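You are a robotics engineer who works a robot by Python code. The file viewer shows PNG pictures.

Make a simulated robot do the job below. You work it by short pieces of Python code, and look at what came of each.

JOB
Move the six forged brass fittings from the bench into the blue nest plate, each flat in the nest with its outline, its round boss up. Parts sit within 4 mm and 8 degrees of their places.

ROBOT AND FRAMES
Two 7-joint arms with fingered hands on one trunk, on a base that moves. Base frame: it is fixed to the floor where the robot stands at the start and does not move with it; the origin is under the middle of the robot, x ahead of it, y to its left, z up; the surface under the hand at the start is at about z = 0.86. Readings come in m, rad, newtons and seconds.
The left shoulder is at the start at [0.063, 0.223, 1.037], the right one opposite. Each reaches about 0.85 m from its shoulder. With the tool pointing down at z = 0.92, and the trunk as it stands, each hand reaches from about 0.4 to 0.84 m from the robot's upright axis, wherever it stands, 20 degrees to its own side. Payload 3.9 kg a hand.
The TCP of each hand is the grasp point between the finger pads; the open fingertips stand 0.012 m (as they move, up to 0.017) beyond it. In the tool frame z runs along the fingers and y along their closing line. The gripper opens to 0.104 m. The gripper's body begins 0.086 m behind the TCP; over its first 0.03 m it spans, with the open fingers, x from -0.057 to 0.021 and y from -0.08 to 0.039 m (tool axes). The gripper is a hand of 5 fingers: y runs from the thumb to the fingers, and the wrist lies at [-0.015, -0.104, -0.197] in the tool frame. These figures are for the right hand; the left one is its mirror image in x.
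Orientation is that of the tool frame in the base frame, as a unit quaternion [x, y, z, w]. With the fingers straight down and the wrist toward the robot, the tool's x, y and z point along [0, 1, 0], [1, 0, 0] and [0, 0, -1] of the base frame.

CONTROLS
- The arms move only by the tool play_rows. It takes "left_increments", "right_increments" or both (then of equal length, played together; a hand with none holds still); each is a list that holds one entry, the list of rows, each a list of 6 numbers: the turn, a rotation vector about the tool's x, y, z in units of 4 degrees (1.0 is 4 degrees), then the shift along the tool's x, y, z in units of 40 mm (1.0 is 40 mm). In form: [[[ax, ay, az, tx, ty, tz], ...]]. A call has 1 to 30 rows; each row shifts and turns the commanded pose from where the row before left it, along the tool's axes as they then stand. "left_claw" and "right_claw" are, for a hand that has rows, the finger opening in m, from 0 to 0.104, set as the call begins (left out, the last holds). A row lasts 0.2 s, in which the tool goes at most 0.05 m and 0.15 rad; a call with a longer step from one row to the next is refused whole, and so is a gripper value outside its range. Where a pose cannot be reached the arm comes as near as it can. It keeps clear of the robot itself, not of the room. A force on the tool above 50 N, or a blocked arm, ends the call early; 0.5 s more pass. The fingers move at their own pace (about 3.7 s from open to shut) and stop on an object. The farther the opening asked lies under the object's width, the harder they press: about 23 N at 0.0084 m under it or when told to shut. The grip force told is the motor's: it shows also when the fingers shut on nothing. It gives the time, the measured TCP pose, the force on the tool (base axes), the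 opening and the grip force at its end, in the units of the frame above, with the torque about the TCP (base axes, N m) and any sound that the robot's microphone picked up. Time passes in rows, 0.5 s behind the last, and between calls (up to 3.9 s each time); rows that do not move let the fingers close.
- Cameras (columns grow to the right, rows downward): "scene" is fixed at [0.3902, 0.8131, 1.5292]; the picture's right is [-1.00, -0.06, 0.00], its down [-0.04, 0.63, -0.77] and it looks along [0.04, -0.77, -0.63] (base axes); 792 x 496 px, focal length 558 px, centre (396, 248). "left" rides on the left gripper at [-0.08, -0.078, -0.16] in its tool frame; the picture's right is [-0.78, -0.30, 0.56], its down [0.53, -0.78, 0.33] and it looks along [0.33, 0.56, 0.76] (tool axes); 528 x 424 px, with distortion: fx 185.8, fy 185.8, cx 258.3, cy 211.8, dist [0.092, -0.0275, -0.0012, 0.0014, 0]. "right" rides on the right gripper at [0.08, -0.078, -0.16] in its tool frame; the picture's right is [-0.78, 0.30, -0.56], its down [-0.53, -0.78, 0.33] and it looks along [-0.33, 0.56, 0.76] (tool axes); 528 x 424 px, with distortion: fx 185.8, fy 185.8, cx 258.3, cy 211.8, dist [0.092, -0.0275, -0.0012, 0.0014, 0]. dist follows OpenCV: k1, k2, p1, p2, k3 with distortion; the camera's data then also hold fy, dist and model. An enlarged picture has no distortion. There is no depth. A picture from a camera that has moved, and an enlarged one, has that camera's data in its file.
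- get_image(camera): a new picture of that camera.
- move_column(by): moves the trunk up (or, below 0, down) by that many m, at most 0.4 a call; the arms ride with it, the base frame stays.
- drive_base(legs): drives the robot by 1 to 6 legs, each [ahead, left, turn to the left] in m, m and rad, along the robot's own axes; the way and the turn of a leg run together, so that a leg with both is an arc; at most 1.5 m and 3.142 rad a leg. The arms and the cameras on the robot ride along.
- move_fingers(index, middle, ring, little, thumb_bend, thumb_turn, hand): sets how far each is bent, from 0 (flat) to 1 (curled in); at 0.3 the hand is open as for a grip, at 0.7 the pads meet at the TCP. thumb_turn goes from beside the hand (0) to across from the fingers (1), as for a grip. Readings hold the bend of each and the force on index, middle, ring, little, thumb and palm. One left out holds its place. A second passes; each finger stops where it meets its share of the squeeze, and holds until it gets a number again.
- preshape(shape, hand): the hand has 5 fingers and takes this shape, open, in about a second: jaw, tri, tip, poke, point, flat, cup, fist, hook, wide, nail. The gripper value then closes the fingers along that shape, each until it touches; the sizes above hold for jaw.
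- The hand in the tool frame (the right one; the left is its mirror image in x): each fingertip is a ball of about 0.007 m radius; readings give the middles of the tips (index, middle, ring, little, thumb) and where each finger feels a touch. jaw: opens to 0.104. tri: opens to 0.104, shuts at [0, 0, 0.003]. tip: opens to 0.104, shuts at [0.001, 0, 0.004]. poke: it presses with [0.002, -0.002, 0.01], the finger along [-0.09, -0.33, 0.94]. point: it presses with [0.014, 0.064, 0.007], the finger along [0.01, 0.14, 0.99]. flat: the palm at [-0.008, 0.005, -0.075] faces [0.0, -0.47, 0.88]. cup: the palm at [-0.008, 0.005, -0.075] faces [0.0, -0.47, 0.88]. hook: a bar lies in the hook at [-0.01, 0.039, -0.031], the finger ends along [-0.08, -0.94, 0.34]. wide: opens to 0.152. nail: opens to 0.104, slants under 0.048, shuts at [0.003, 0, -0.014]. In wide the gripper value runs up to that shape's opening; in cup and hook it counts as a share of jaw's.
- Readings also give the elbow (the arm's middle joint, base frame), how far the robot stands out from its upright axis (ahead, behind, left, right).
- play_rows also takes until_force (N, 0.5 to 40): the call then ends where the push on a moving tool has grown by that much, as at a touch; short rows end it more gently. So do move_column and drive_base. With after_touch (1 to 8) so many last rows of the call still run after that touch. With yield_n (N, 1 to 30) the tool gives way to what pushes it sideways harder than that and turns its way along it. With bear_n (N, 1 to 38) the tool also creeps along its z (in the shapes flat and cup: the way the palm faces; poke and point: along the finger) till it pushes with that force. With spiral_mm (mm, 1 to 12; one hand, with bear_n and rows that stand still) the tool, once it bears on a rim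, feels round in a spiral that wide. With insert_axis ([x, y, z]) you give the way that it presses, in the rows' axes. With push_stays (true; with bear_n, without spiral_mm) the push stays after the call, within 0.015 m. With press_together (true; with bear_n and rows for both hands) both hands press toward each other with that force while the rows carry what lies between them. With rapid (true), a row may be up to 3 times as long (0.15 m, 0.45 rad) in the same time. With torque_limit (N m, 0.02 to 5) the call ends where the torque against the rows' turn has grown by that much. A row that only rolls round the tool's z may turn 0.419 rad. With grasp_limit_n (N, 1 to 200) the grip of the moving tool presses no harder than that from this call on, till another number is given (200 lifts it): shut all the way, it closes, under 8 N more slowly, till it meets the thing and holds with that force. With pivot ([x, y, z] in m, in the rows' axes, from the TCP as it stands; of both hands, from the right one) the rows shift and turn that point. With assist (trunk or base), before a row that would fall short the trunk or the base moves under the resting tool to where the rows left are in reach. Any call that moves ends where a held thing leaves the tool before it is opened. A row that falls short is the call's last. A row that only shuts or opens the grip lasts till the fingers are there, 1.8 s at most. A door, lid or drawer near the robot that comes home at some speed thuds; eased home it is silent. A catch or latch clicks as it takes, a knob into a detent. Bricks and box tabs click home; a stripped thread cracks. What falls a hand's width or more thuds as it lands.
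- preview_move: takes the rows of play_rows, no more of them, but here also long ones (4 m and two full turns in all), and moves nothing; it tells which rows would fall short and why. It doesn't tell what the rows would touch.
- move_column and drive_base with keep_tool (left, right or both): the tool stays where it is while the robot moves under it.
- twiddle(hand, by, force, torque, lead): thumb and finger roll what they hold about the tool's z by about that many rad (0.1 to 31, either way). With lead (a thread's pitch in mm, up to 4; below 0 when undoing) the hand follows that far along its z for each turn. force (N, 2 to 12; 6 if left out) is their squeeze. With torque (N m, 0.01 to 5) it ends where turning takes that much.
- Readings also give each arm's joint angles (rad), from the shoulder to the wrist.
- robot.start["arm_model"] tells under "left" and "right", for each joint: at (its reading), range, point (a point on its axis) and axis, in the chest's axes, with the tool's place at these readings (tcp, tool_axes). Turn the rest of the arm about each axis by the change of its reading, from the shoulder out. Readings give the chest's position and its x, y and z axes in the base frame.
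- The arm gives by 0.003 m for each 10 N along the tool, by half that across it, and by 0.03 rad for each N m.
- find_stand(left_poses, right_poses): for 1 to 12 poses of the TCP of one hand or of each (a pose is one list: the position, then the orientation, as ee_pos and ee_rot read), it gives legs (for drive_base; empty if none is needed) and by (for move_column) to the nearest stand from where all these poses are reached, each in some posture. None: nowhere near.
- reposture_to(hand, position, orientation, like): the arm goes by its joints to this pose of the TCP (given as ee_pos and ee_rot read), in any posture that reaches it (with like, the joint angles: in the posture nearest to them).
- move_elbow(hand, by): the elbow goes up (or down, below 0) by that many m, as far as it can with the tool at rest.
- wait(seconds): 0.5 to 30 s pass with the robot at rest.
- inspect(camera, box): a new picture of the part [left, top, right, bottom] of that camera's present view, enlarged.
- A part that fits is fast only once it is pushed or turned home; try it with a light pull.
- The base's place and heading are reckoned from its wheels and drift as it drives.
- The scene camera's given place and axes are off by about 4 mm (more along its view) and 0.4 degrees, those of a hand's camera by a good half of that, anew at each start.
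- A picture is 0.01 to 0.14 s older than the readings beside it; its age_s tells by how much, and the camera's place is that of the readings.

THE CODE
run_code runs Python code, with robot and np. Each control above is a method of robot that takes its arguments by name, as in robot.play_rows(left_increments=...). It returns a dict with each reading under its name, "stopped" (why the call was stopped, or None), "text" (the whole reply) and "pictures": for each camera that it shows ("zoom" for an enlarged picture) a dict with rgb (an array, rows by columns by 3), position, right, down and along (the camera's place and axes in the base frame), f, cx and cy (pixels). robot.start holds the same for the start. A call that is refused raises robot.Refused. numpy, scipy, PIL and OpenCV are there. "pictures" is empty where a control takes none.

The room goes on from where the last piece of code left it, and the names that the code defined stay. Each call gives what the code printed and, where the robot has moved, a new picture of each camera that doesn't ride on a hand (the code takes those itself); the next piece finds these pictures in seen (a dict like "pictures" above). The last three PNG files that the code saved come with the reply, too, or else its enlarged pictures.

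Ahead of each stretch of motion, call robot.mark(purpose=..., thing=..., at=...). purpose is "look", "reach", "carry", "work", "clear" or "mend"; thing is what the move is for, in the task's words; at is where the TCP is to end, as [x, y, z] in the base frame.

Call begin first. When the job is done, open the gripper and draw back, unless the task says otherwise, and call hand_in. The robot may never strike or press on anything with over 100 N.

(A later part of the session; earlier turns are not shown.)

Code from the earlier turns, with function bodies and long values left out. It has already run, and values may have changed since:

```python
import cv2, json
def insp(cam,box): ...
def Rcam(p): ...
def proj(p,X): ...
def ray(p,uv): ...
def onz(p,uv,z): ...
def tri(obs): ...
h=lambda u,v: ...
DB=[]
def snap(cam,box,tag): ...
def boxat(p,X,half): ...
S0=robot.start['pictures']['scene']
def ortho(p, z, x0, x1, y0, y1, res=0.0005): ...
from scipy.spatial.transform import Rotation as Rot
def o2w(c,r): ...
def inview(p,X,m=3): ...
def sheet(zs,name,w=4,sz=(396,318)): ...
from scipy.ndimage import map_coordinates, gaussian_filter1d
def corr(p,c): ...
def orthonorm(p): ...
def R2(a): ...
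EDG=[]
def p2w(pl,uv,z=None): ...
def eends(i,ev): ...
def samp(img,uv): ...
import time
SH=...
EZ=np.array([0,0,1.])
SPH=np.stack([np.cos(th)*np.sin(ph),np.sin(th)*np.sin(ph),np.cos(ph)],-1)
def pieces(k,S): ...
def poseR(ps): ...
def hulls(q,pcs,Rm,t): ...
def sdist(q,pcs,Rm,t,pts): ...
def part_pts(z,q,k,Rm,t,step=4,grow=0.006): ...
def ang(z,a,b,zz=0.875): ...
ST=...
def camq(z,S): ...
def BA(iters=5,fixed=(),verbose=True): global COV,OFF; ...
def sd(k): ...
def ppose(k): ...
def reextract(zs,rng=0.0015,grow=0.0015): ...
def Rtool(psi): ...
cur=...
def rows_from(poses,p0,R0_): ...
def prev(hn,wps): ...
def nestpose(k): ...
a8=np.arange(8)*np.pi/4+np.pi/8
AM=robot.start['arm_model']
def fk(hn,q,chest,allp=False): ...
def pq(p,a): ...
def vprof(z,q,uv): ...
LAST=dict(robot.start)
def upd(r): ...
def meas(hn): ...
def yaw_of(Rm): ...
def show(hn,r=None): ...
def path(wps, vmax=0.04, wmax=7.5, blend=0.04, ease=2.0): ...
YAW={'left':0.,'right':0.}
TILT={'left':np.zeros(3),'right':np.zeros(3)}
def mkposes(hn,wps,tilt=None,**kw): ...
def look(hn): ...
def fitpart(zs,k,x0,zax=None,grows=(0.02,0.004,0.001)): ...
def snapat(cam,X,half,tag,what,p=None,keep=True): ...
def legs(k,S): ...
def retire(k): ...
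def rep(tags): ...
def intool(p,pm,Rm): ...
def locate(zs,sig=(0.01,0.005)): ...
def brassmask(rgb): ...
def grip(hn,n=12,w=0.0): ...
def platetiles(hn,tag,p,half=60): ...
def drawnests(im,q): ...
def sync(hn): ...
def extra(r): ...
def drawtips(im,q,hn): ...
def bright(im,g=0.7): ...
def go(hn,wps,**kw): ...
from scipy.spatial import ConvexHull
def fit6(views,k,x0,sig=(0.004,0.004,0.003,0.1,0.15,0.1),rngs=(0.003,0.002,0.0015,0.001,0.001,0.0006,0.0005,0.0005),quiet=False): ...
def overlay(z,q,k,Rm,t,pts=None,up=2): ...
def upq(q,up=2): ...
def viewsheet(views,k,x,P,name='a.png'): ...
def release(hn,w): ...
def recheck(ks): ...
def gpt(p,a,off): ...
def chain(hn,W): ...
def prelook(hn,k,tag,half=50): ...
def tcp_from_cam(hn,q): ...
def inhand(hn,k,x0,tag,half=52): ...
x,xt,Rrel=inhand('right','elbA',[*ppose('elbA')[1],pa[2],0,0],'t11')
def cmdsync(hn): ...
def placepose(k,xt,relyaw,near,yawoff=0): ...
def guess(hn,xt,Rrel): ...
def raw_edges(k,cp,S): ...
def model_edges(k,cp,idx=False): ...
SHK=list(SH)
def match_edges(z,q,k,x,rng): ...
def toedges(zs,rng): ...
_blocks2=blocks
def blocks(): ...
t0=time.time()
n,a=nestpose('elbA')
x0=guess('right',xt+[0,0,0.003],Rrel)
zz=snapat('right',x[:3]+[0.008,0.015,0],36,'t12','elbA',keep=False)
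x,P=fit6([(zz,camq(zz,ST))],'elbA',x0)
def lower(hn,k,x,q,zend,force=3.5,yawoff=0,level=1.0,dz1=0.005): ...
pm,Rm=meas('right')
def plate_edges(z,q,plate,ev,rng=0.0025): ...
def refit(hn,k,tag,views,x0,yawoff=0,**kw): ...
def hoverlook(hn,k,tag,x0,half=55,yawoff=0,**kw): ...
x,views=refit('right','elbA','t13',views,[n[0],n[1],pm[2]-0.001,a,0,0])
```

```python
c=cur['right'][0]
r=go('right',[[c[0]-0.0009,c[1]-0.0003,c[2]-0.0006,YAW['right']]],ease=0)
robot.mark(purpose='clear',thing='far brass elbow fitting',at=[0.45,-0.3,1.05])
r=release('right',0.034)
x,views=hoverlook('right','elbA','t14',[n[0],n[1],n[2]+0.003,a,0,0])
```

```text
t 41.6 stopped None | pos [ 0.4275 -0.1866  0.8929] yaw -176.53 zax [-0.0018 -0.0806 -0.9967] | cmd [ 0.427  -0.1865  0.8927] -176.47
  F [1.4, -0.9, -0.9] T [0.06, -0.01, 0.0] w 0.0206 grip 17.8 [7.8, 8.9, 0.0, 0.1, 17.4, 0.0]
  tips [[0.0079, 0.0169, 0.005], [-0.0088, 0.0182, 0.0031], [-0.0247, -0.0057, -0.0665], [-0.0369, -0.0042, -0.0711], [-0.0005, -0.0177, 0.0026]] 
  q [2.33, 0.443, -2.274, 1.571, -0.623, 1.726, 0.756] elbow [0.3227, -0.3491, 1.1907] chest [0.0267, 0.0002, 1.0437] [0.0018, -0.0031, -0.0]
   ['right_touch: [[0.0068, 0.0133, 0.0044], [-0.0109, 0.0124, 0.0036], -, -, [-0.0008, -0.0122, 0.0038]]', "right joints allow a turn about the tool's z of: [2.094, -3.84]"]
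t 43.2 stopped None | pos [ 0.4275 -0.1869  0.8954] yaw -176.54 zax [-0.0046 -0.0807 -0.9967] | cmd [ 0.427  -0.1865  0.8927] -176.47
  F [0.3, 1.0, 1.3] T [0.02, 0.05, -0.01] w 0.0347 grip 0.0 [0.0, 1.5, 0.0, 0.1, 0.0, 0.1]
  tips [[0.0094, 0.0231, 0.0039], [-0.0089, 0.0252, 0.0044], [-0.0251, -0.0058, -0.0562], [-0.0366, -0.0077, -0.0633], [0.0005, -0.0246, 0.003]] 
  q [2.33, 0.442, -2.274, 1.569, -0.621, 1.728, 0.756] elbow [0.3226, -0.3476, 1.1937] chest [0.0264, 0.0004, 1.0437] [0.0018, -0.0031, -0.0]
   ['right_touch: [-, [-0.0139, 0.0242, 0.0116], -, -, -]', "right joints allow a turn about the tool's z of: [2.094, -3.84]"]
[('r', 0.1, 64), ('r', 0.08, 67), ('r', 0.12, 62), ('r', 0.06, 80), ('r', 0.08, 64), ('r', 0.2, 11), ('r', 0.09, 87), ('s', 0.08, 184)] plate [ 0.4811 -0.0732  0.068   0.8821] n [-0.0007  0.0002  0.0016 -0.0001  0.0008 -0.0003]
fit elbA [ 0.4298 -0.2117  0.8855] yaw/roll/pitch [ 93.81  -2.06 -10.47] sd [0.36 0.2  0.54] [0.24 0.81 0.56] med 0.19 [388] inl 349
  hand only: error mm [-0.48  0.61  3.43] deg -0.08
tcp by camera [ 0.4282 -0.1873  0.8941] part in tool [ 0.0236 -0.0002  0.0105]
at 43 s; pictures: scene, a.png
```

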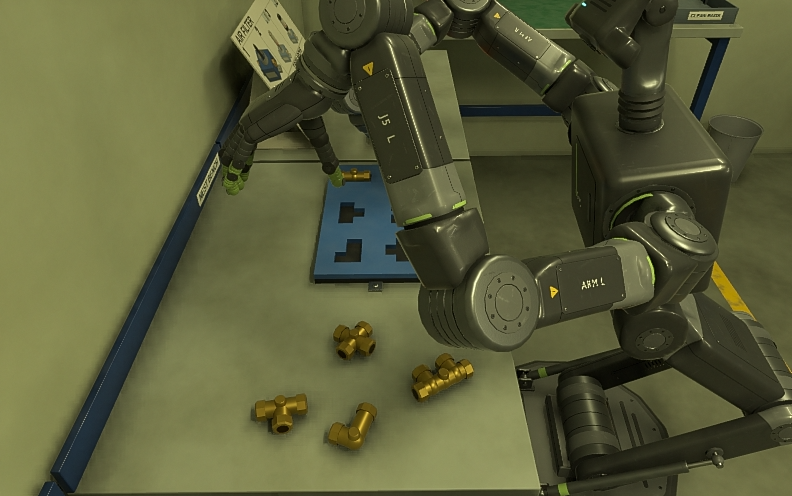

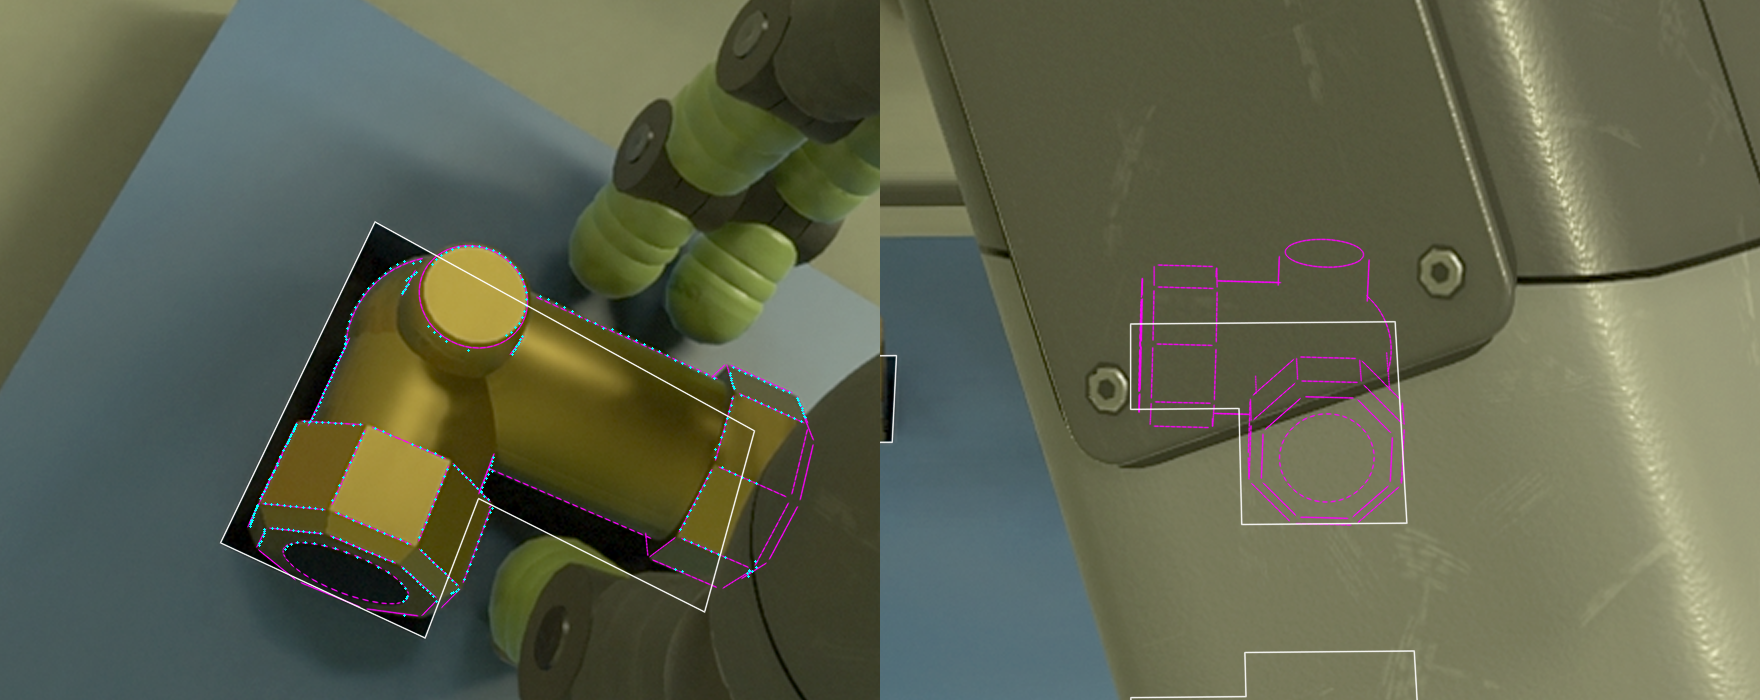

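```python
c=cur['right'][0];d=-np.array([np.cos(a),np.sin(a)])*0.0015+[0.0003,0]
robot.mark(purpose='mend',thing='far brass elbow fitting, slide off the rim into its nest',at=[float(c[0]+d[0]),float(c[1]+d[1]),float(c[2]+0.0006)])
r=grip('right',8);extra(r)
r=go('right',[[c[0]+d[0],c[1]+d[1],c[2]+0.0006,YAW['right']]],ease=0,vmax=0.001)
x,views=hoverlook('right','elbA','t15',x+[d[0],d[1],0,0,0,0])
```

```text
t 44.7 stopped None | pos [ 0.4263 -0.1867  0.8942] yaw -176.61 zax [-0.0032 -0.0821 -0.9966] | cmd [ 0.427  -0.1865  0.8927] -176.47
  F [-1.3, -0.5, 2.0] T [0.02, 0.03, 0.01] w 0.0206 grip 8.3 [4.7, 6.0, 0.0, 0.0, 7.0, 0.0]
  tips [[0.009, 0.0166, 0.0052], [-0.0077, 0.0178, 0.0037], [-0.0249, -0.0071, -0.0609], [-0.0356, -0.0079, -0.0667], [-0.0004, -0.0191, 0.0029]] 
  q [2.33, 0.443, -2.276, 1.571, -0.623, 1.728, 0.756] elbow [0.327, -0.3494, 1.1892] chest [0.0257, 0.0011, 1.0447] [0.0018, -0.0031, -0.0]
   ['right_touch: [[0.009, 0.012, 0.0043], [-0.0097, 0.0129, 0.007], -, -, [-0.0001, -0.0146, 0.0026]]', "right joints allow a turn about the tool's z of: [2.094, -3.84]"]
t 45.6 stopped None | pos [ 0.4271 -0.1879  0.8938] yaw -176.54 zax [-0.0046 -0.0807 -0.9967] | cmd [ 0.4274 -0.188   0.8933] -176.47
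  F [-1.6, 0.6, -0.4] T [0.04, 0.02, -0.03] w 0.0202 grip 8.1 [4.4, 4.7, 0.0, 0.0, 6.9, 0.0]
  tips [[0.009, 0.0166, 0.0052], [-0.0077, 0.0178, 0.0037], [-0.0253, -0.0049, -0.0657], [-0.0373, -0.006, -0.0699], [-0.0004, -0.0191, 0.0029]] 
  q [2.328, 0.443, -2.274, 1.567, -0.623, 1.73, 0.752] elbow [0.327, -0.3494, 1.1892] chest [0.0259, 0.0013, 1.0446] [0.0018, -0.0031, -0.0]
   ['right_touch: [[0.0092, 0.0112, 0.0049], [-0.01, 0.0137, 0.0062], -, -, [0.0, -0.0126, 0.003]]', "right joints allow a turn about the tool's z of: [2.094, -3.84]"]
[('r', 0.07, 65), ('r', 0.07, 68), ('r', 0.07, 62), ('r', 0.05, 79), ('r', 0.07, 65), ('r', 0.13, 12), ('r', 0.06, 86), ('s', 0.07, 180)] plate [ 0.481  -0.0731  0.0679  0.8821] n [-0.0002 -0.0002 -0.0002 -0.0007  0.0006 -0.0008]
fit elbA [ 0.4313 -0.2121  0.8855] yaw/roll/pitch [94.74 -1.78 -9.11] sd [0.39 0.25 0.62] [0.26 0.88 0.64] med 0.21 [347] inl 298
  hand only: error mm [1.14 0.04 3.42] deg 0.85
tcp by camera [ 0.4284 -0.1882  0.8939] part in tool [ 0.0233 -0.0016  0.0103]
at 46 s; pictures: scene, a.png
```

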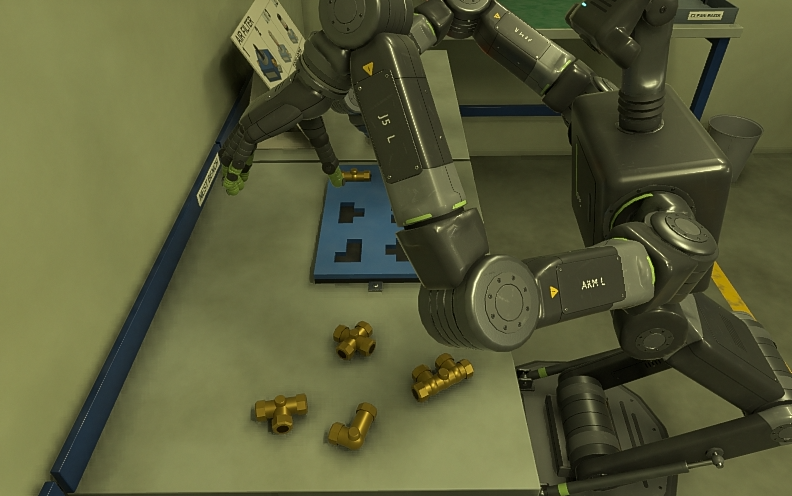

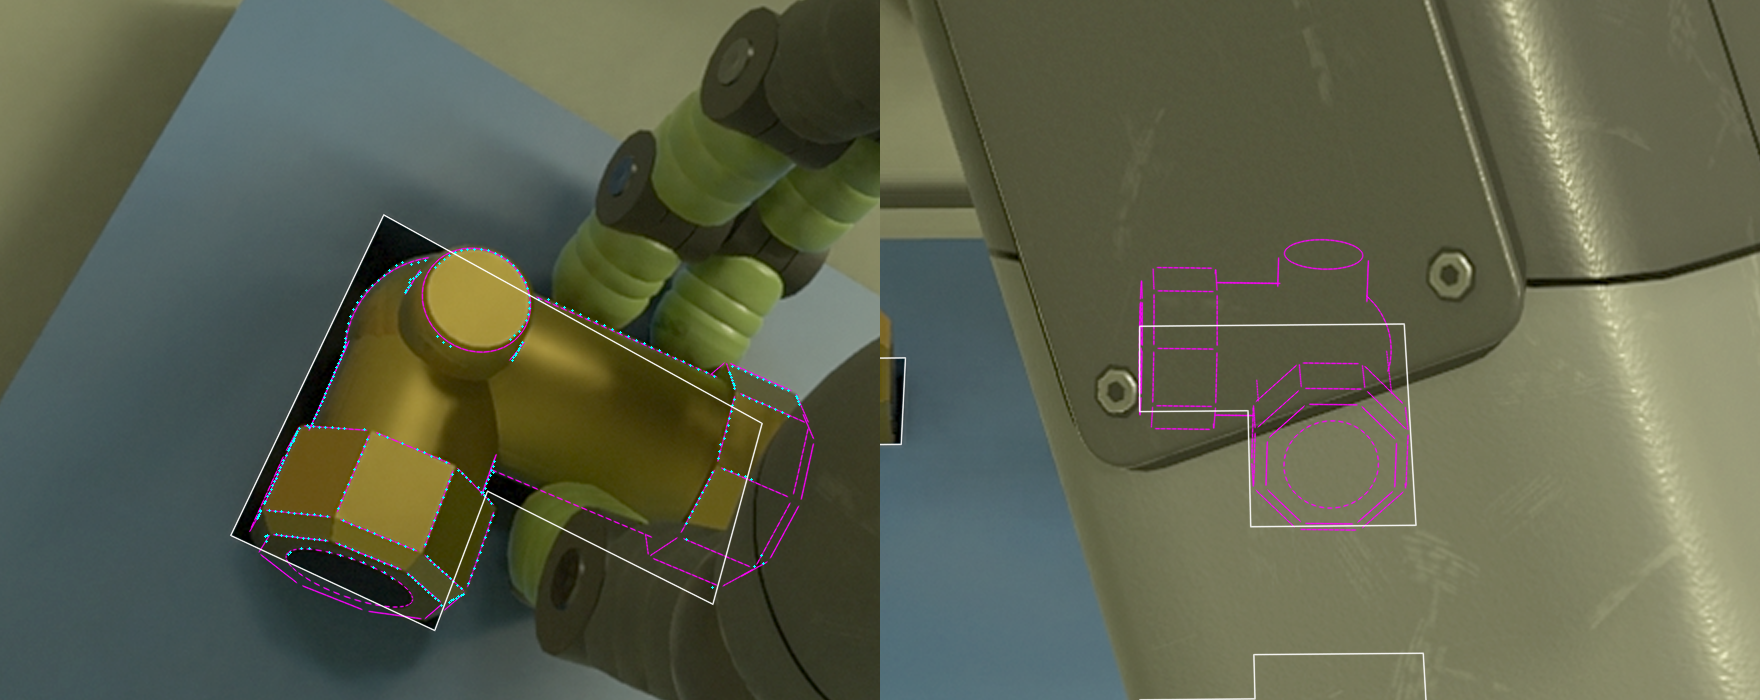

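```python
c=cur['right'][0];d=-np.array([np.cos(a),np.sin(a)])*0.001+[-0.0006,0]
r=go('right',[[c[0]+d[0],c[1]+d[1],c[2],YAW['right']]],ease=0,vmax=0.002)
robot.mark(purpose='clear',thing='far brass elbow fitting',at=[0.45,-0.3,1.05])
r=release('right',0.034)
x,views=hoverlook('right','elbA','t16',[n[0],n[1],n[2]+0.003,a,0,-0.04])
```

```text
t 46.1 stopped None | pos [ 0.4265 -0.1881  0.894 ] yaw -176.53 zax [-0.0032 -0.0821 -0.9966] | cmd [ 0.4269 -0.189   0.8933] -176.47
  F [-0.9, 1.9, 1.5] T [0.05, 0.06, -0.01] w 0.0199 grip 8.0 [4.5, 6.0, 0.0, 0.0, 7.2, 0.0]
  tips [[0.009, 0.0166, 0.0052], [-0.0077, 0.0178, 0.0037], [-0.0253, -0.0049, -0.0657], [-0.0368, -0.0043, -0.0712], [-0.0004, -0.0191, 0.0029]] 
  q [2.33, 0.447, -2.276, 1.569, -0.627, 1.728, 0.752] elbow [0.3211, -0.3513, 1.1891] chest [0.0258, 0.0014, 1.0447] [0.0018, -0.0031, -0.0]
   ['right_touch: [[0.0087, 0.0109, 0.0048], [-0.0097, 0.0131, 0.0065], -, -, [0.0003, -0.014, 0.0032]]', "right joints allow a turn about the tool's z of: [2.094, -3.84]"]
t 47.7 stopped None | pos [ 0.4273 -0.1883  0.8957] yaw -176.53 zax [-0.0032 -0.0821 -0.9966] | cmd [ 0.4269 -0.189   0.8933] -176.47
  F [0.1, -0.2, 0.0] T [0.0, 0.03, 0.01] w 0.0349 grip 0.2 [0.1, 0.4, 0.0, 0.0, 0.1, 0.0]
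  tips [[0.0086, 0.0236, 0.0038], [-0.0084, 0.0252, 0.0032], [-0.0244, -0.0071, -0.0571], [-0.037, -0.0077, -0.0637], [0.0002, -0.0251, 0.0031]] 
  q [2.33, 0.447, -2.276, 1.571, -0.627, 1.73, 0.752] elbow [0.3211, -0.3513, 1.1891] chest [0.0261, 0.001, 1.0446] [0.0018, -0.0031, -0.0]
   ['right_touch: [-, [-0.0123, 0.0227, 0.0121], -, -, -]', "right joints allow a turn about the tool's z of: [2.094, -3.84]"]
[('r', 0.08, 65), ('r', 0.12, 66), ('r', 0.09, 62), ('r', 0.08, 77), ('r', 0.09, 64), ('r', 0.13, 11), ('r', 0.09, 85), ('s', 0.07, 185)] plate [ 0.481  -0.0731  0.0679  0.882 ] n [-0.0004  0.0004 -0.0001 -0.     -0.0004 -0.001 ]
fit elbA [ 0.4316 -0.2125  0.8852] yaw/roll/pitch [94.39 -0.93 -0.21] sd [0.35 0.28 0.72] [0.23 0.7  0.63] med 0.26 [349] inl 307
  hand only: error mm [ 1.48 -0.37  3.19] deg 0.5
tcp by camera [ 0.4282 -0.1901  0.8937] part in tool [ 0.0218 -0.0021  0.0103]
at 48 s; pictures: scene, a.png
```

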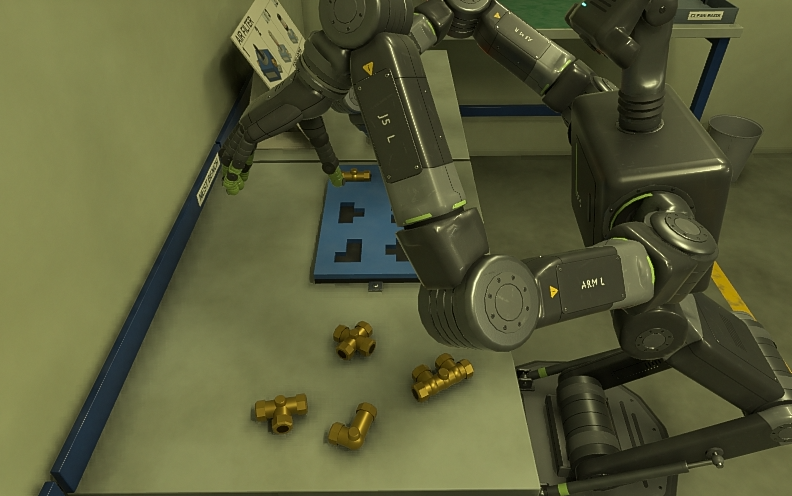

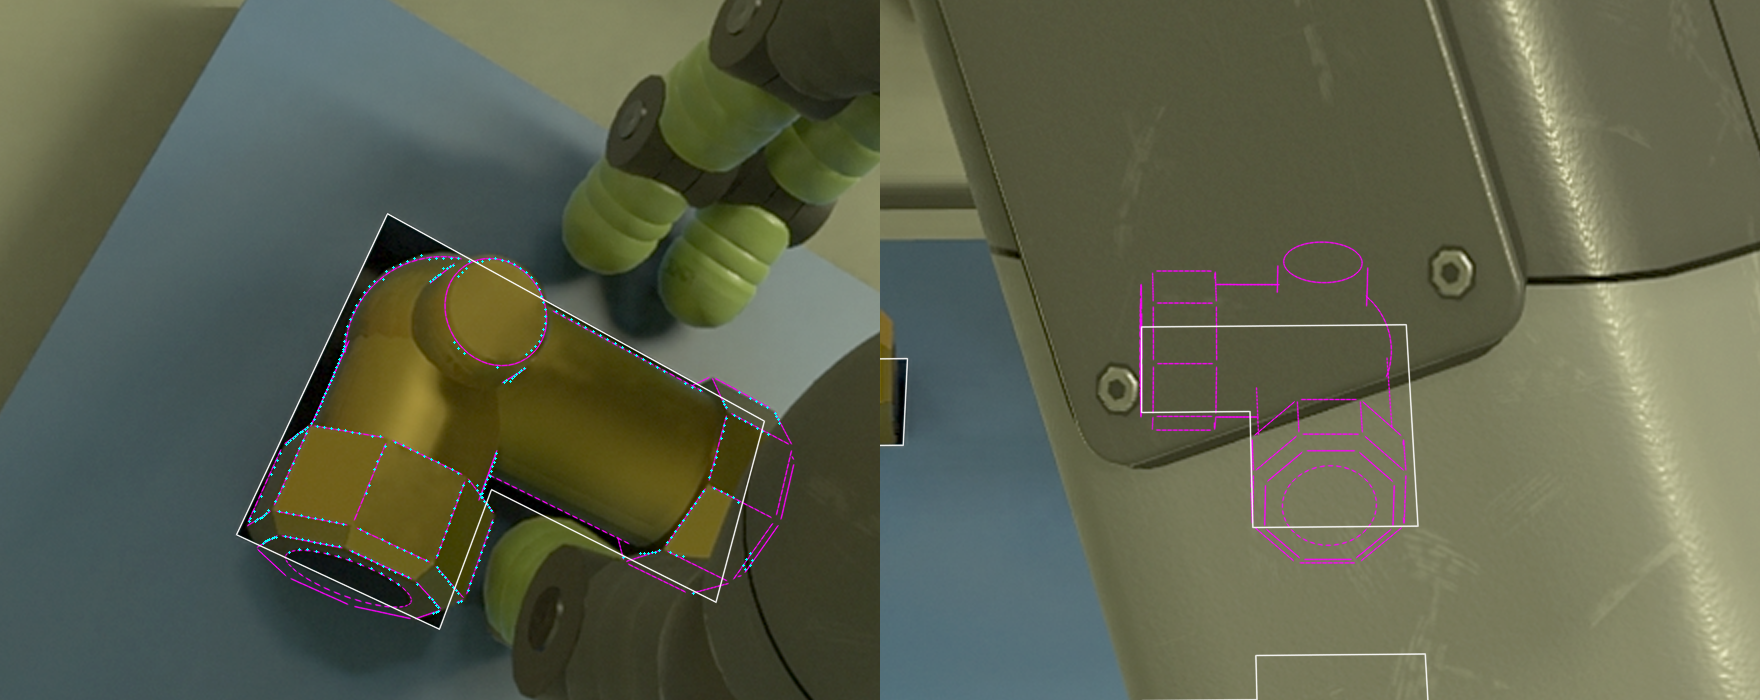

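```python
c=cur['right'][0]
W=[[c[0],c[1],0.95,YAW['right']],[0.43,-0.38,1.02,-150]]
print(go('right',W,dry=True,blend=0.03,vmax=0.035))
robot.mark(purpose='clear',thing='far brass elbow fitting',at=[0.43,-0.38,1.02])
r=go('right',W,blend=0.03,vmax=0.035)
recheck(['cross','tee','mani','elbB'])
cmdsync('left')
GR={'cross':dict(off=[0,0],dpsi=90,dz=0.008,w=0.064),'mani':dict(off=[0,0.0095],dpsi=90,dz=0.005,w=0.045),'tee':dict(off=[0,0.0105],dpsi=-90,dz=0.0065,w=0.047),'elbB':dict(off=[0.0185,0.002],dpsi=0,dz=0.005,w=0.063)}
def grasp(k):
    p=ST['p_'+k];g=GR[k];n,a=nestpose(k)
    return gpt(p,p[2],g['off']),np.degrees(p[2])+g['dpsi'],gpt(n,a,g['off']),np.degrees(a)+g['dpsi']
for k in GR:
    gp,psi,gn,psn=grasp(k);print(k,gp,psi,gn,psn,chain('left',[[*gp,0.945,psi],[*gp,0.878,psi],[*gp,0.945,psi],[*gn,0.945,psn],[*gn,0.893,psn]]).split('\n')[0])
```

```text
(10, 'right hand would fall short: row 9, 10 (row 9: joint 3, 6 at its end (1 is at the shoulder); short by 0.021 m and 0.052 rad; another posture of the arm reaches the last pose; with assist the robot looks for a place from which the rows are in reach)\nright fingertips at the last pose, as now bent (base frame): [[0.414, -0.4, 1.017], [0.405, -0.386, 1.017], [0.422, -0.351, 1.075], [0.416, -0.34, 1.08], [0.452, -0.368, 1.017]]')
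Traceback (most recent call last):
  File "code42", line 6, in <module>
    r=go('right',W,blend=0.03,vmax=0.035)
  File "code24", line 7, in go
    if 'every row is in reach' not in t: raise RuntimeError(t)
                                         ^^^^^^^^^^^^^^^^^^^^^
RuntimeError: right hand would fall short: row 9, 10 (row 9: joint 3, 6 at its end (1 is at the shoulder); short by 0.021 m and 0.052 rad; another posture of the arm reaches the last pose; with assist the robot looks for a place from which the rows are in reach)
right fingertips at the last pose, as now bent (base frame): [[0.414, -0.4, 1.017], [0.405, -0.386, 1.017], [0.422, -0.351, 1.075], [0.416, -0.34, 1.08], [0.452, -0.368, 1.017]]
at 48 s; pictures: scene
```

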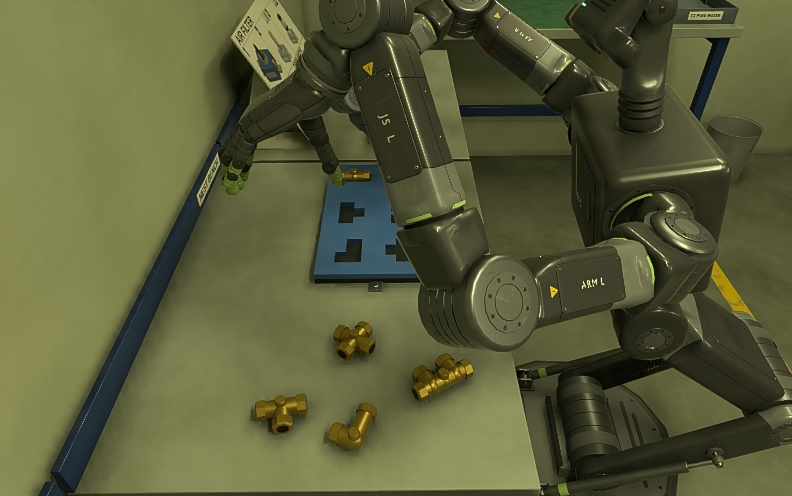

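```python
for end in([0.44,-0.37,0.99,-176],[0.45,-0.36,0.98,-176],[0.46,-0.35,0.97,-176],[0.46,-0.33,0.96,-176]):
    W=[[c[0],c[1],0.95,YAW['right']],end];t=go('right',W,dry=True,blend=0.03,vmax=0.035)[1];print(end,t.split('\n')[0])
    if 'every row' in t: break
robot.mark(purpose='clear',thing='far brass elbow fitting',at=end[:3])
r=go('right',W,blend=0.03,vmax=0.035)
recheck(['cross','tee','mani','elbB'])
cmdsync('left')
GR={'cross':dict(off=[0,0],dpsi=90,dz=0.008,w=0.064),'mani':dict(off=[0,0.0095],dpsi=90,dz=0.005,w=0.045),'tee':dict(off=[0,0.0105],dpsi=-90,dz=0.0065,w=0.047),'elbB':dict(off=[0.0185,0.002],dpsi=0,dz=0.005,w=0.063)}
def grasp(k):
    p=ST['p_'+k];g=GR[k];n,a=nestpose(k)
    return gpt(p,p[2],g['off']),np.degrees(p[2])+g['dpsi'],gpt(n,a,g['off']),np.degrees(a)+g['dpsi']
for k in GR:
    gp,psi,gn,psn=grasp(k);print(k,gp,psi,gn,psn,chain('left',[[*gp,0.945,psi],[*gp,0.878,psi],[*gp,0.945,psi],[*gn,0.945,psn],[*gn,0.893,psn]]).split('\n')[0])
```

```text
[0.44, -0.37, 0.99, -176] right hand would fall short: row 9 (row 9: joint 3, 6 at its end (1 is at the shoulder); short by 0.013 m and 0.017 rad; another posture of the arm reaches the last pose; with assist the robot looks for a place from which the rows are in reach)
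[0.45, -0.36, 0.98, -176] every row is in reach
t 49.9 stopped None | pos [ 0.4503 -0.3609  0.9799] yaw -176.13 zax [-0.0045 -0.0751 -0.9972] | cmd [ 0.45 -0.36  0.98] -176.00
  F [-0.4, -1.0, 0.0] T [0.0, 0.0, -0.02] w 0.0337 grip 0.1 [0.1, 0.0, 0.1, 0.1, 0.0, 0.1]
  tips [[0.0086, 0.0236, 0.0038], [-0.0082, 0.0245, 0.0038], [-0.0251, -0.0064, -0.0546], [-0.0369, -0.0085, -0.0624], [0.0002, -0.0251, 0.0031]] 
  q [2.569, 0.616, -2.56, 1.347, -0.733, 2.014, 0.291] elbow [0.2637, -0.406, 1.2255] chest [0.0249, -0.0004, 1.0442] [0.0018, -0.0031, -0.0]
   ["right joints allow a turn about the tool's z of: [2.094, -3.491]"]
cross [ 0.488   0.248  -2.0686] (array([ 0.4879,  0.2482, -2.0691]), np.float64(1.0935154698808844), [209])
tee [0.5725 0.3724 0.2532] (array([0.5727, 0.3725, 0.2576]), np.float64(1.0666120534239099), [248])
mani [ 0.3542  0.3148 -2.5421] (array([ 0.3541,  0.3149, -2.5413]), np.float64(0.9770030715818194), [282])
elbB [ 0.4684  0.4147 -1.8539] (array([ 0.4683,  0.4148, -1.8515]), np.float64(0.7630322675648813), [228])
cmd offset [-0.0001 -0.0003  0.0004] [ 0.0014 -0.0004  0.0002] res 0.0029
cross [0.488 0.248] -28.5228107401241 [0.4232 0.0378] 3.891308271744606 every row is in reach
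mani [0.3596 0.307 ] -55.65331192429747 [ 0.4304 -0.0749] 3.891308271744606 every row is in reach
tee [0.5698 0.3825] -75.494105665172 [ 0.5302 -0.0701] 3.891308271744606 every row is in reach
elbB [0.4651 0.3964] -106.22158622391353 [0.5148 0.0455] -86.1086917282554 every row is in reach
at 50 s; pictures: scene, 627_zoom.png, 628_zoom.png, 629_zoom.png
```

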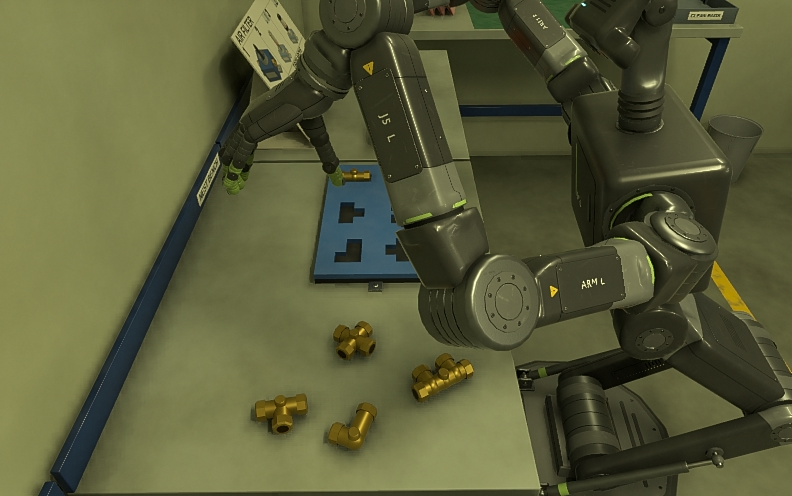

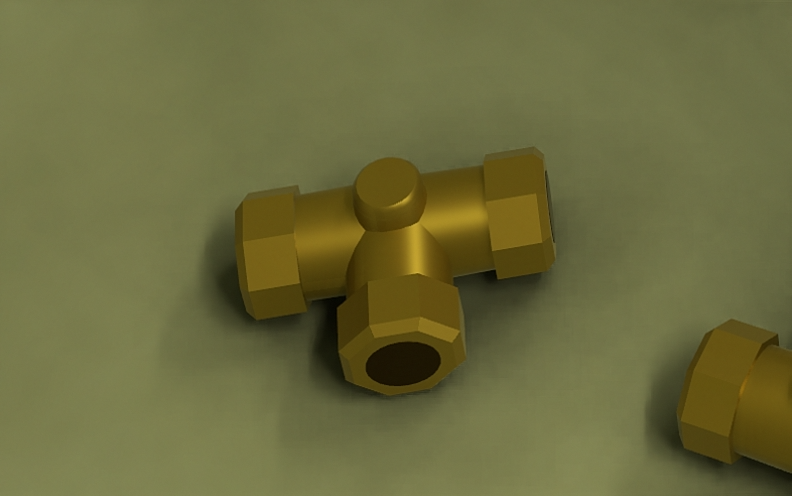

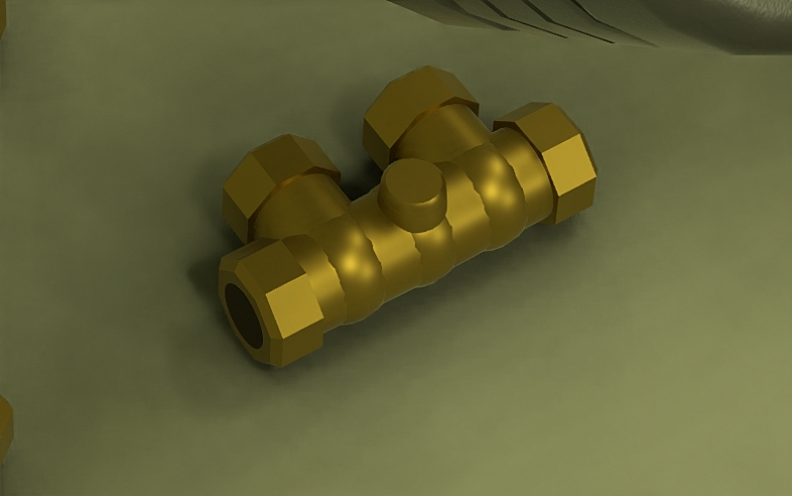

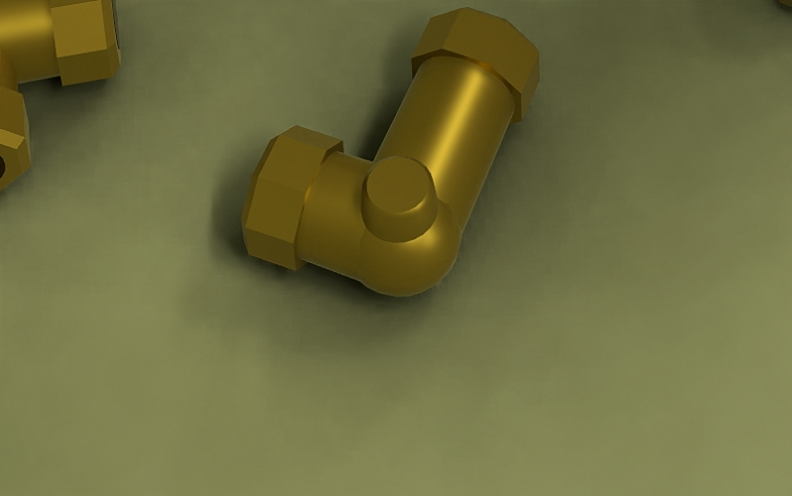

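```python
def simik(hn,q,wps,every=False):
    q=np.array(q,float);P,Rt=fk(hn,q,LAST);out=[];rg=np.array(AM[hn]['range']);last=[*P,yaw_of(Rt)]
    for w in wps:
        zmin=9
        for s in path([last,w],vmax=0.005,wmax=1,ease=0):
            for it in range(3):
                P,Rt,pts,axs=fk(hn,q,LAST,True);e=np.r_[s[:3]-P,Rot.from_matrix(Rtool(np.radians(s[3]))@Rt.T).as_rotvec()]
                J=np.vstack([np.cross(axs,P-pts).T,axs.T]);q=np.clip(q+J.T@np.linalg.solve(J@J.T+1e-5*np.eye(6),e),rg[:,0]-.02,rg[:,1]+.02)
            zmin=min(zmin,pts[3][2])
        print(np.round(w,3),q.round(2),'elbow',pts[3].round(3),'zmin %.3f'%zmin);last=w
    return q
simik('right',robot.start['right_joint angles'],[[0.687,-0.2033,0.97,-49],[0.687,-0.2033,0.93,-49]]);print('real [1.929, 0.386, -1.573, 1.138, -2.11, 1.691, -1.613] elbow [0.3682, -0.3288, 1.0884]')
simik('right',[2.227, 0.419, -2.049, 1.642, -1.553, 1.806, -0.581],[[0.538,-0.195,0.945,-84],[0.657,0.08,0.945,42.6],[0.657,0.08,0.915,42.6]]);print('real [1.951, 0.084, -1.656, 0.998, -1.496, 0.97, -2.943] elbow [0.3853, -0.2305, 1.0996]')
W=[]
for k in GR:
    gp,psi,gn,psn=grasp(k);W+=[[*gp,0.945,psi],[*gp,0.878,psi],[*gp,0.945,psi],[*gn,0.945,psn],[*gn,0.893,psn],[*gn,0.945,psn]]
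simik('left',LAST['left_joint angles'],W)
qs=corr(S0,ST['cc_scene']);print('bench edge',onz(qs,(537,485),0.86),onz(qs,(472,170),0.86))
```

```text
[  0.687  -0.203   0.97  -49.   ] [ 1.87  0.32 -1.31  1.03 -2.3   1.81 -1.76] elbow [ 0.376 -0.309  1.077] zmin 1.077
[  0.687  -0.203   0.93  -49.   ] [ 1.8   0.35 -1.33  1.09 -2.32  1.78 -1.71] elbow [ 0.376 -0.317  1.055] zmin 1.055
real [1.929, 0.386, -1.573, 1.138, -2.11, 1.691, -1.613] elbow [0.3682, -0.3288, 1.0884]
[  0.538  -0.195   0.945 -84.   ] [ 2.29  0.39 -2.01  1.54 -1.48  1.89 -0.72] elbow [ 0.333 -0.333  1.187] zmin 1.168
[ 0.657  0.08   0.945 42.6  ] [ 1.97  0.05 -1.62  0.92 -1.47  1.03 -2.99] elbow [ 0.382 -0.219  1.107] zmin 1.107
[ 0.657  0.08   0.915 42.6  ] [ 1.93  0.06 -1.65  0.95 -1.5   0.98 -2.96] elbow [ 0.385 -0.224  1.093] zmin 1.093
real [1.951, 0.084, -1.656, 0.998, -1.496, 0.97, -2.943] elbow [0.3853, -0.2305, 1.0996]
[  0.488   0.248   0.945 -28.523] [ 1.31  1.02 -0.63  2.03  1.36 -1.56  0.33] elbow [0.232 0.496 0.973] zmin 0.973
[  0.488   0.248   0.878 -28.523] [ 1.12  1.07 -0.66  2.08  1.26 -1.39  0.32] elbow [0.206 0.505 0.952] zmin 0.952
[  0.488   0.248   0.945 -28.523] [ 1.31  1.02 -0.63  2.03  1.36 -1.56  0.33] elbow [0.232 0.496 0.973] zmin 0.953
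[0.423 0.038 0.945 3.891] [ 1.73  0.37 -1.16  2.18  1.09 -2.03  1.62] elbow [0.374 0.324 1.036] zmin 0.972
[0.423 0.038 0.893 3.891] [ 1.64  0.4  -1.27  2.22  0.97 -1.97  1.66] elbow [0.37  0.333 1.008] zmin 1.008
[0.423 0.038 0.945 3.891] [ 1.74  0.38 -1.17  2.18  1.1  -2.03  1.63] elbow [0.373 0.326 1.04 ] zmin 1.011
[  0.36    0.307   0.945 -55.653] [ 1.33  1.62 -0.77  2.19  2.04 -1.25 -0.37] elbow [0.065 0.55  1.052] zmin 1.013
[  0.36    0.307   0.878 -55.653] [ 1.22  1.69 -0.93  2.24  1.96 -1.03 -0.47] elbow [0.049 0.55  1.059] zmin 1.053
[  0.36    0.307   0.945 -55.653] [ 1.33  1.62 -0.77  2.19  2.04 -1.25 -0.37] elbow [0.065 0.55  1.052] zmin 1.052
[ 0.43  -0.075  0.945  3.891] [ 1.79  0.04 -1.26  1.88  1.03 -2.01  1.68] elbow [0.389 0.216 1.056] zmin 1.011
[ 0.43  -0.075  0.893  3.891] [ 1.71  0.06 -1.36  1.92  0.94 -1.95  1.73] elbow [0.39  0.222 1.026] zmin 1.026
[ 0.43  -0.075  0.945  3.891] [ 1.79  0.04 -1.26  1.88  1.03 -2.01  1.68] elbow [0.389 0.216 1.056] zmin 1.029
[  0.57    0.383   0.945 -75.494] [ 1.64  0.89 -0.91  1.    1.81 -1.77 -1.12] elbow [0.28  0.468 1.024] zmin 1.007
[  0.57    0.383   0.878 -75.494] [ 1.49  0.93 -0.91  1.06  1.82 -1.65 -1.18] elbow [0.267 0.475 0.994] zmin 0.994
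[  0.57    0.383   0.945 -75.494] [ 1.64  0.89 -0.91  1.    1.81 -1.77 -1.12] elbow [0.28  0.468 1.024] zmin 0.996
[ 0.53  -0.07   0.945  3.891] [ 1.78  0.07 -1.27  1.57  0.93 -1.82  1.4 ] elbow [0.39  0.225 1.052] zmin 1.008
[ 0.53  -0.07   0.893  3.891] [ 1.7   0.08 -1.34  1.62  0.86 -1.76  1.44] elbow [0.39  0.231 1.022] zmin 1.022
[ 0.53  -0.07   0.945  3.891] [ 1.78  0.07 -1.27  1.57  0.93 -1.82  1.4 ] elbow [0.39  0.225 1.052] zmin 1.025
[   0.465    0.396    0.945 -106.222] [ 1.54  1.06 -0.85  1.26  2.01 -2.03 -1.42] elbow [0.235 0.5   1.012] zmin 1.002
[   0.465    0.396    0.878 -106.222] [ 1.39  1.1  -0.88  1.31  1.99 -1.91 -1.52] elbow [0.218 0.507 0.991] zmin 0.991
[   0.465    0.396    0.945 -106.222] [ 1.54  1.06 -0.86  1.26  2.01 -2.03 -1.42] elbow [0.235 0.501 1.013] zmin 0.992
[  0.515   0.046   0.945 -86.109] [ 1.63  0.51 -1.04  1.55  1.74 -1.46 -0.46] elbow [0.356 0.366 1.01 ] zmin 1.002
[  0.515   0.046   0.893 -86.109] [ 1.53  0.53 -1.07  1.59  1.69 -1.38 -0.5 ] elbow [0.348 0.373 0.982] zmin 0.982
[  0.515   0.046   0.945 -86.109] [ 1.63  0.51 -1.04  1.55  1.74 -1.46 -0.46] elbow [0.356 0.366 1.01 ] zmin 0.984
bench edge [0.239  0.4559 0.86  ] [ 0.2856 -0.2772  0.86  ]
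at 50 s; pictures: none, as the robot has not moved
```

```python
NAMES={'cross':'brass cross fitting','mani':'brass two-branch manifold fitting','tee':'brass tee fitting','elbB':'near brass elbow fitting'}
def prelook(hn,k,tag,half=55):
    p=look(hn);X=ppose(k)[1];za=snapat(hn,X,half,tag,k,p);zb=snapat('scene',X,41,tag,k,keep=False);zs=platetiles(hn,tag,p)
    if zs: reextract(zs,0.004);BA(2,verbose=False,fixed=('sh',));reextract(zs,0.0015);BA(1,verbose=False,fixed=('sh',))
    try:
        x,P=fit6([(za,camq(za,ST))],k,[*ppose(k)[1],ST['p_'+k][2],0,0],sig=(.004,.004,.002,.05,.01,.01));sc=fit6.score
    except Exception as e: print(e);sc=0
    print('model',ppose(k)[1],np.degrees(ST['p_'+k][2]),'score',sc)
    if sc>150 and np.linalg.norm(x[:3]-ppose(k)[1])<0.004:
        q=camq(za,ST);m=match_edges(za,q,k,x,0.0005);za['pm']={k:(match_edges.idx,m,(q['position']-x[:3])@poseR(x))};BA(4,verbose=False,fixed=('sh',));ok=True
    else: ok=False
    pm,Rm=tcp_from_cam(hn,camq(za,ST));print('ok',ok,'part',ST['p_'+k],'tcp by cam',pm,'in tool',(ppose(k)[1]-pm)@Rm,'n',ST['n_%s_%s'%(hn,tag)],'cc',ST['cc_'+hn])
    sheet([drawtips(overlay(z,camq(z,ST),k,*ppose(k)),upq(camq(z,ST)),hn) for z in(za,zb)],'a.png',w=2,sz=(792,600));return ok
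k='cross';gp,psi,gn,psn=grasp(k)
robot.mark(purpose='reach',thing=NAMES[k],at=[float(gp[0]),float(gp[1]),0.873+GR[k]['dz']])
upd(robot.preshape(shape='tri',hand='left'))
r=go('left',[[*gp,0.97,psi],[*gp,0.92,psi]],claw=0.08,vmax=0.035)
prelook('left',k,'t17')
```

```text
t 54.1 stopped None | pos [0.488  0.2477 0.9206] yaw -28.66 zax [-0.0052 -0.0031 -1.    ] | cmd [0.488 0.248 0.92 ] -28.52
  F [1.2, 0.3, 0.1] T [-0.04, 0.0, -0.03] w 0.0815 grip 0.1 [0.0, 0.0, 0.0, 0.1, 0.1, 0.1]
  tips [[-0.0092, 0.0461, 0.0036], [0.0083, 0.0472, 0.004], [0.0252, -0.0067, -0.0548], [0.0374, -0.0086, -0.0614], [-0.0005, -0.0484, 0.0034]] 
  q [1.433, 1.14, -0.899, 2.056, 1.4, -1.36, 0.363] elbow [0.2079, 0.5133, 1.0018] chest [0.026, 0.0007, 1.0435] [0.0018, -0.0031, -0.0]
   ["left joints allow a turn about the tool's z of: [3.142, -2.793]"]
fit cross [0.488  0.248  0.8732] yaw/roll/pitch [-118.54   -0.01    0.02] sd [0.18 0.08 0.35] [0.14 0.27 0.27] med 0.11 [864] inl 823
model [0.4881 0.248  0.8731] -118.53748927106514 score 775.7681343095766
ok True part [ 0.4881  0.248  -2.069 ] tcp by cam [0.4871 0.2462 0.9196] in tool [0.0024 0.0001 0.0465] n [-0.0001  0.0005  0.0001  0.0006 -0.0002 -0.0002] cc [-0.0016 -0.0006  0.0003  0.0014 -0.002   0.003 ]
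at 54 s; pictures: scene, a.png
```

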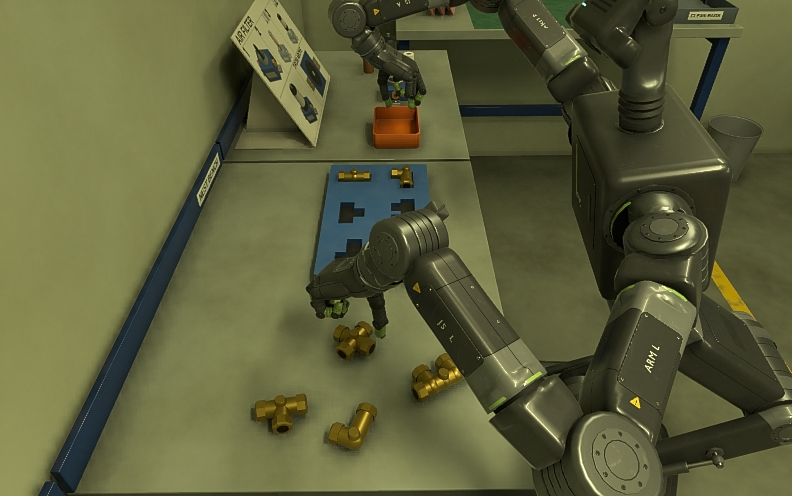

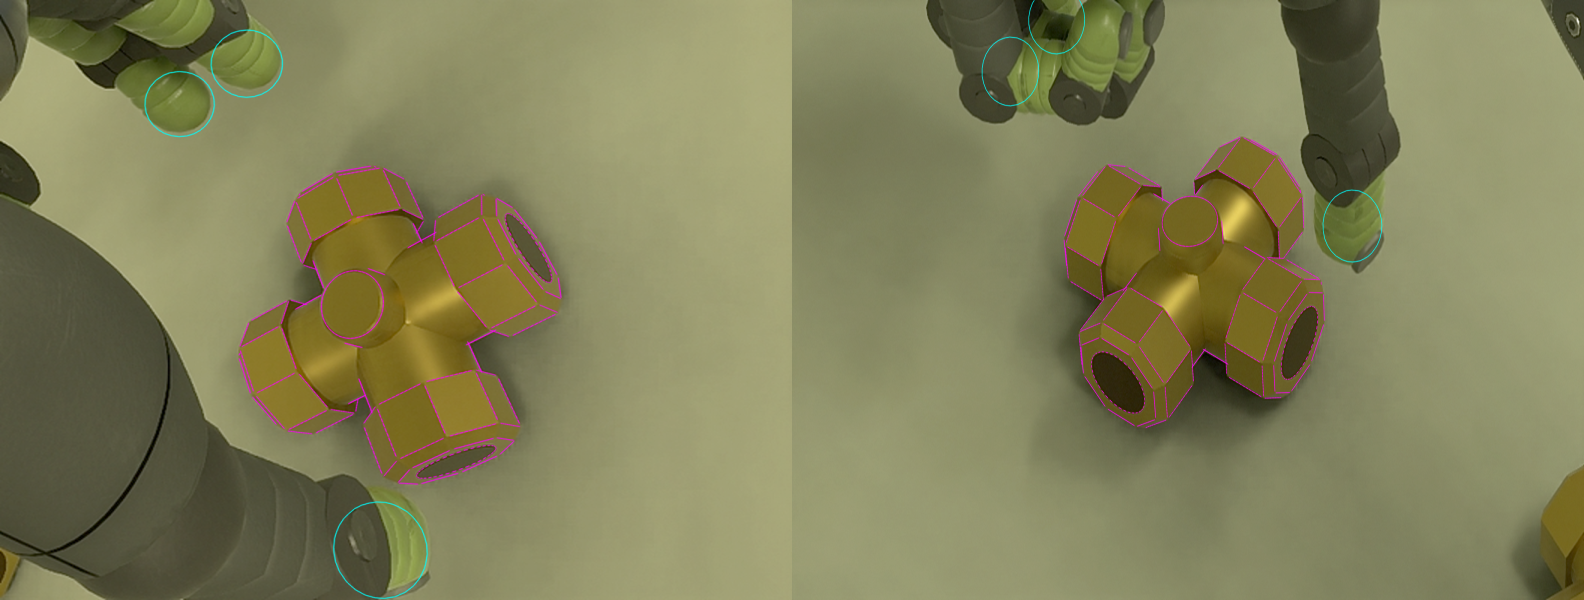

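```python
p=look('left');pm,Rm=meas('left');tips=np.array(LAST['left_fingertips'])
print((p['position']-pm)@Rm,Rot.from_matrix((Rcam(p)@Rm).T).as_rotvec())
zs=[snapat('left',pm+Rm@tips[:2].mean(0),22,'t17','tip',p,keep=False),snapat('left',pm+Rm@tips[4],22,'t17','tip',p,keep=False),snapat('scene',pm+Rm@tips[4],20,'t17','tip',keep=False)]
ims=[]
for z in zs:
    q=camq(z,ST);im=bright(z['rgb']).copy()
    for (P_,R_),col in((cur['left'],(0,255,255)),(tcp_from_cam('left',camq(zs[0],ST)),(255,0,255))):
        for t in tips[[0,1,4]]:
            uv=proj(q,P_+R_@t+0.007*SPH);cv2.polylines(im,[np.round(cv2.convexHull(uv.astype(np.float32))*8).astype(np.int32)],True,col,1,cv2.LINE_AA,3)
    ims.append(im[:424,(im.shape[1]-528)//2:][:,:528])
sheet(ims,'a.png',w=3,sz=(528,424))
```

```text
[-0.0811 -0.0781 -0.159 ] [-0.6752 -0.6749 -2.5074]
at 54 s; pictures: a.png
```

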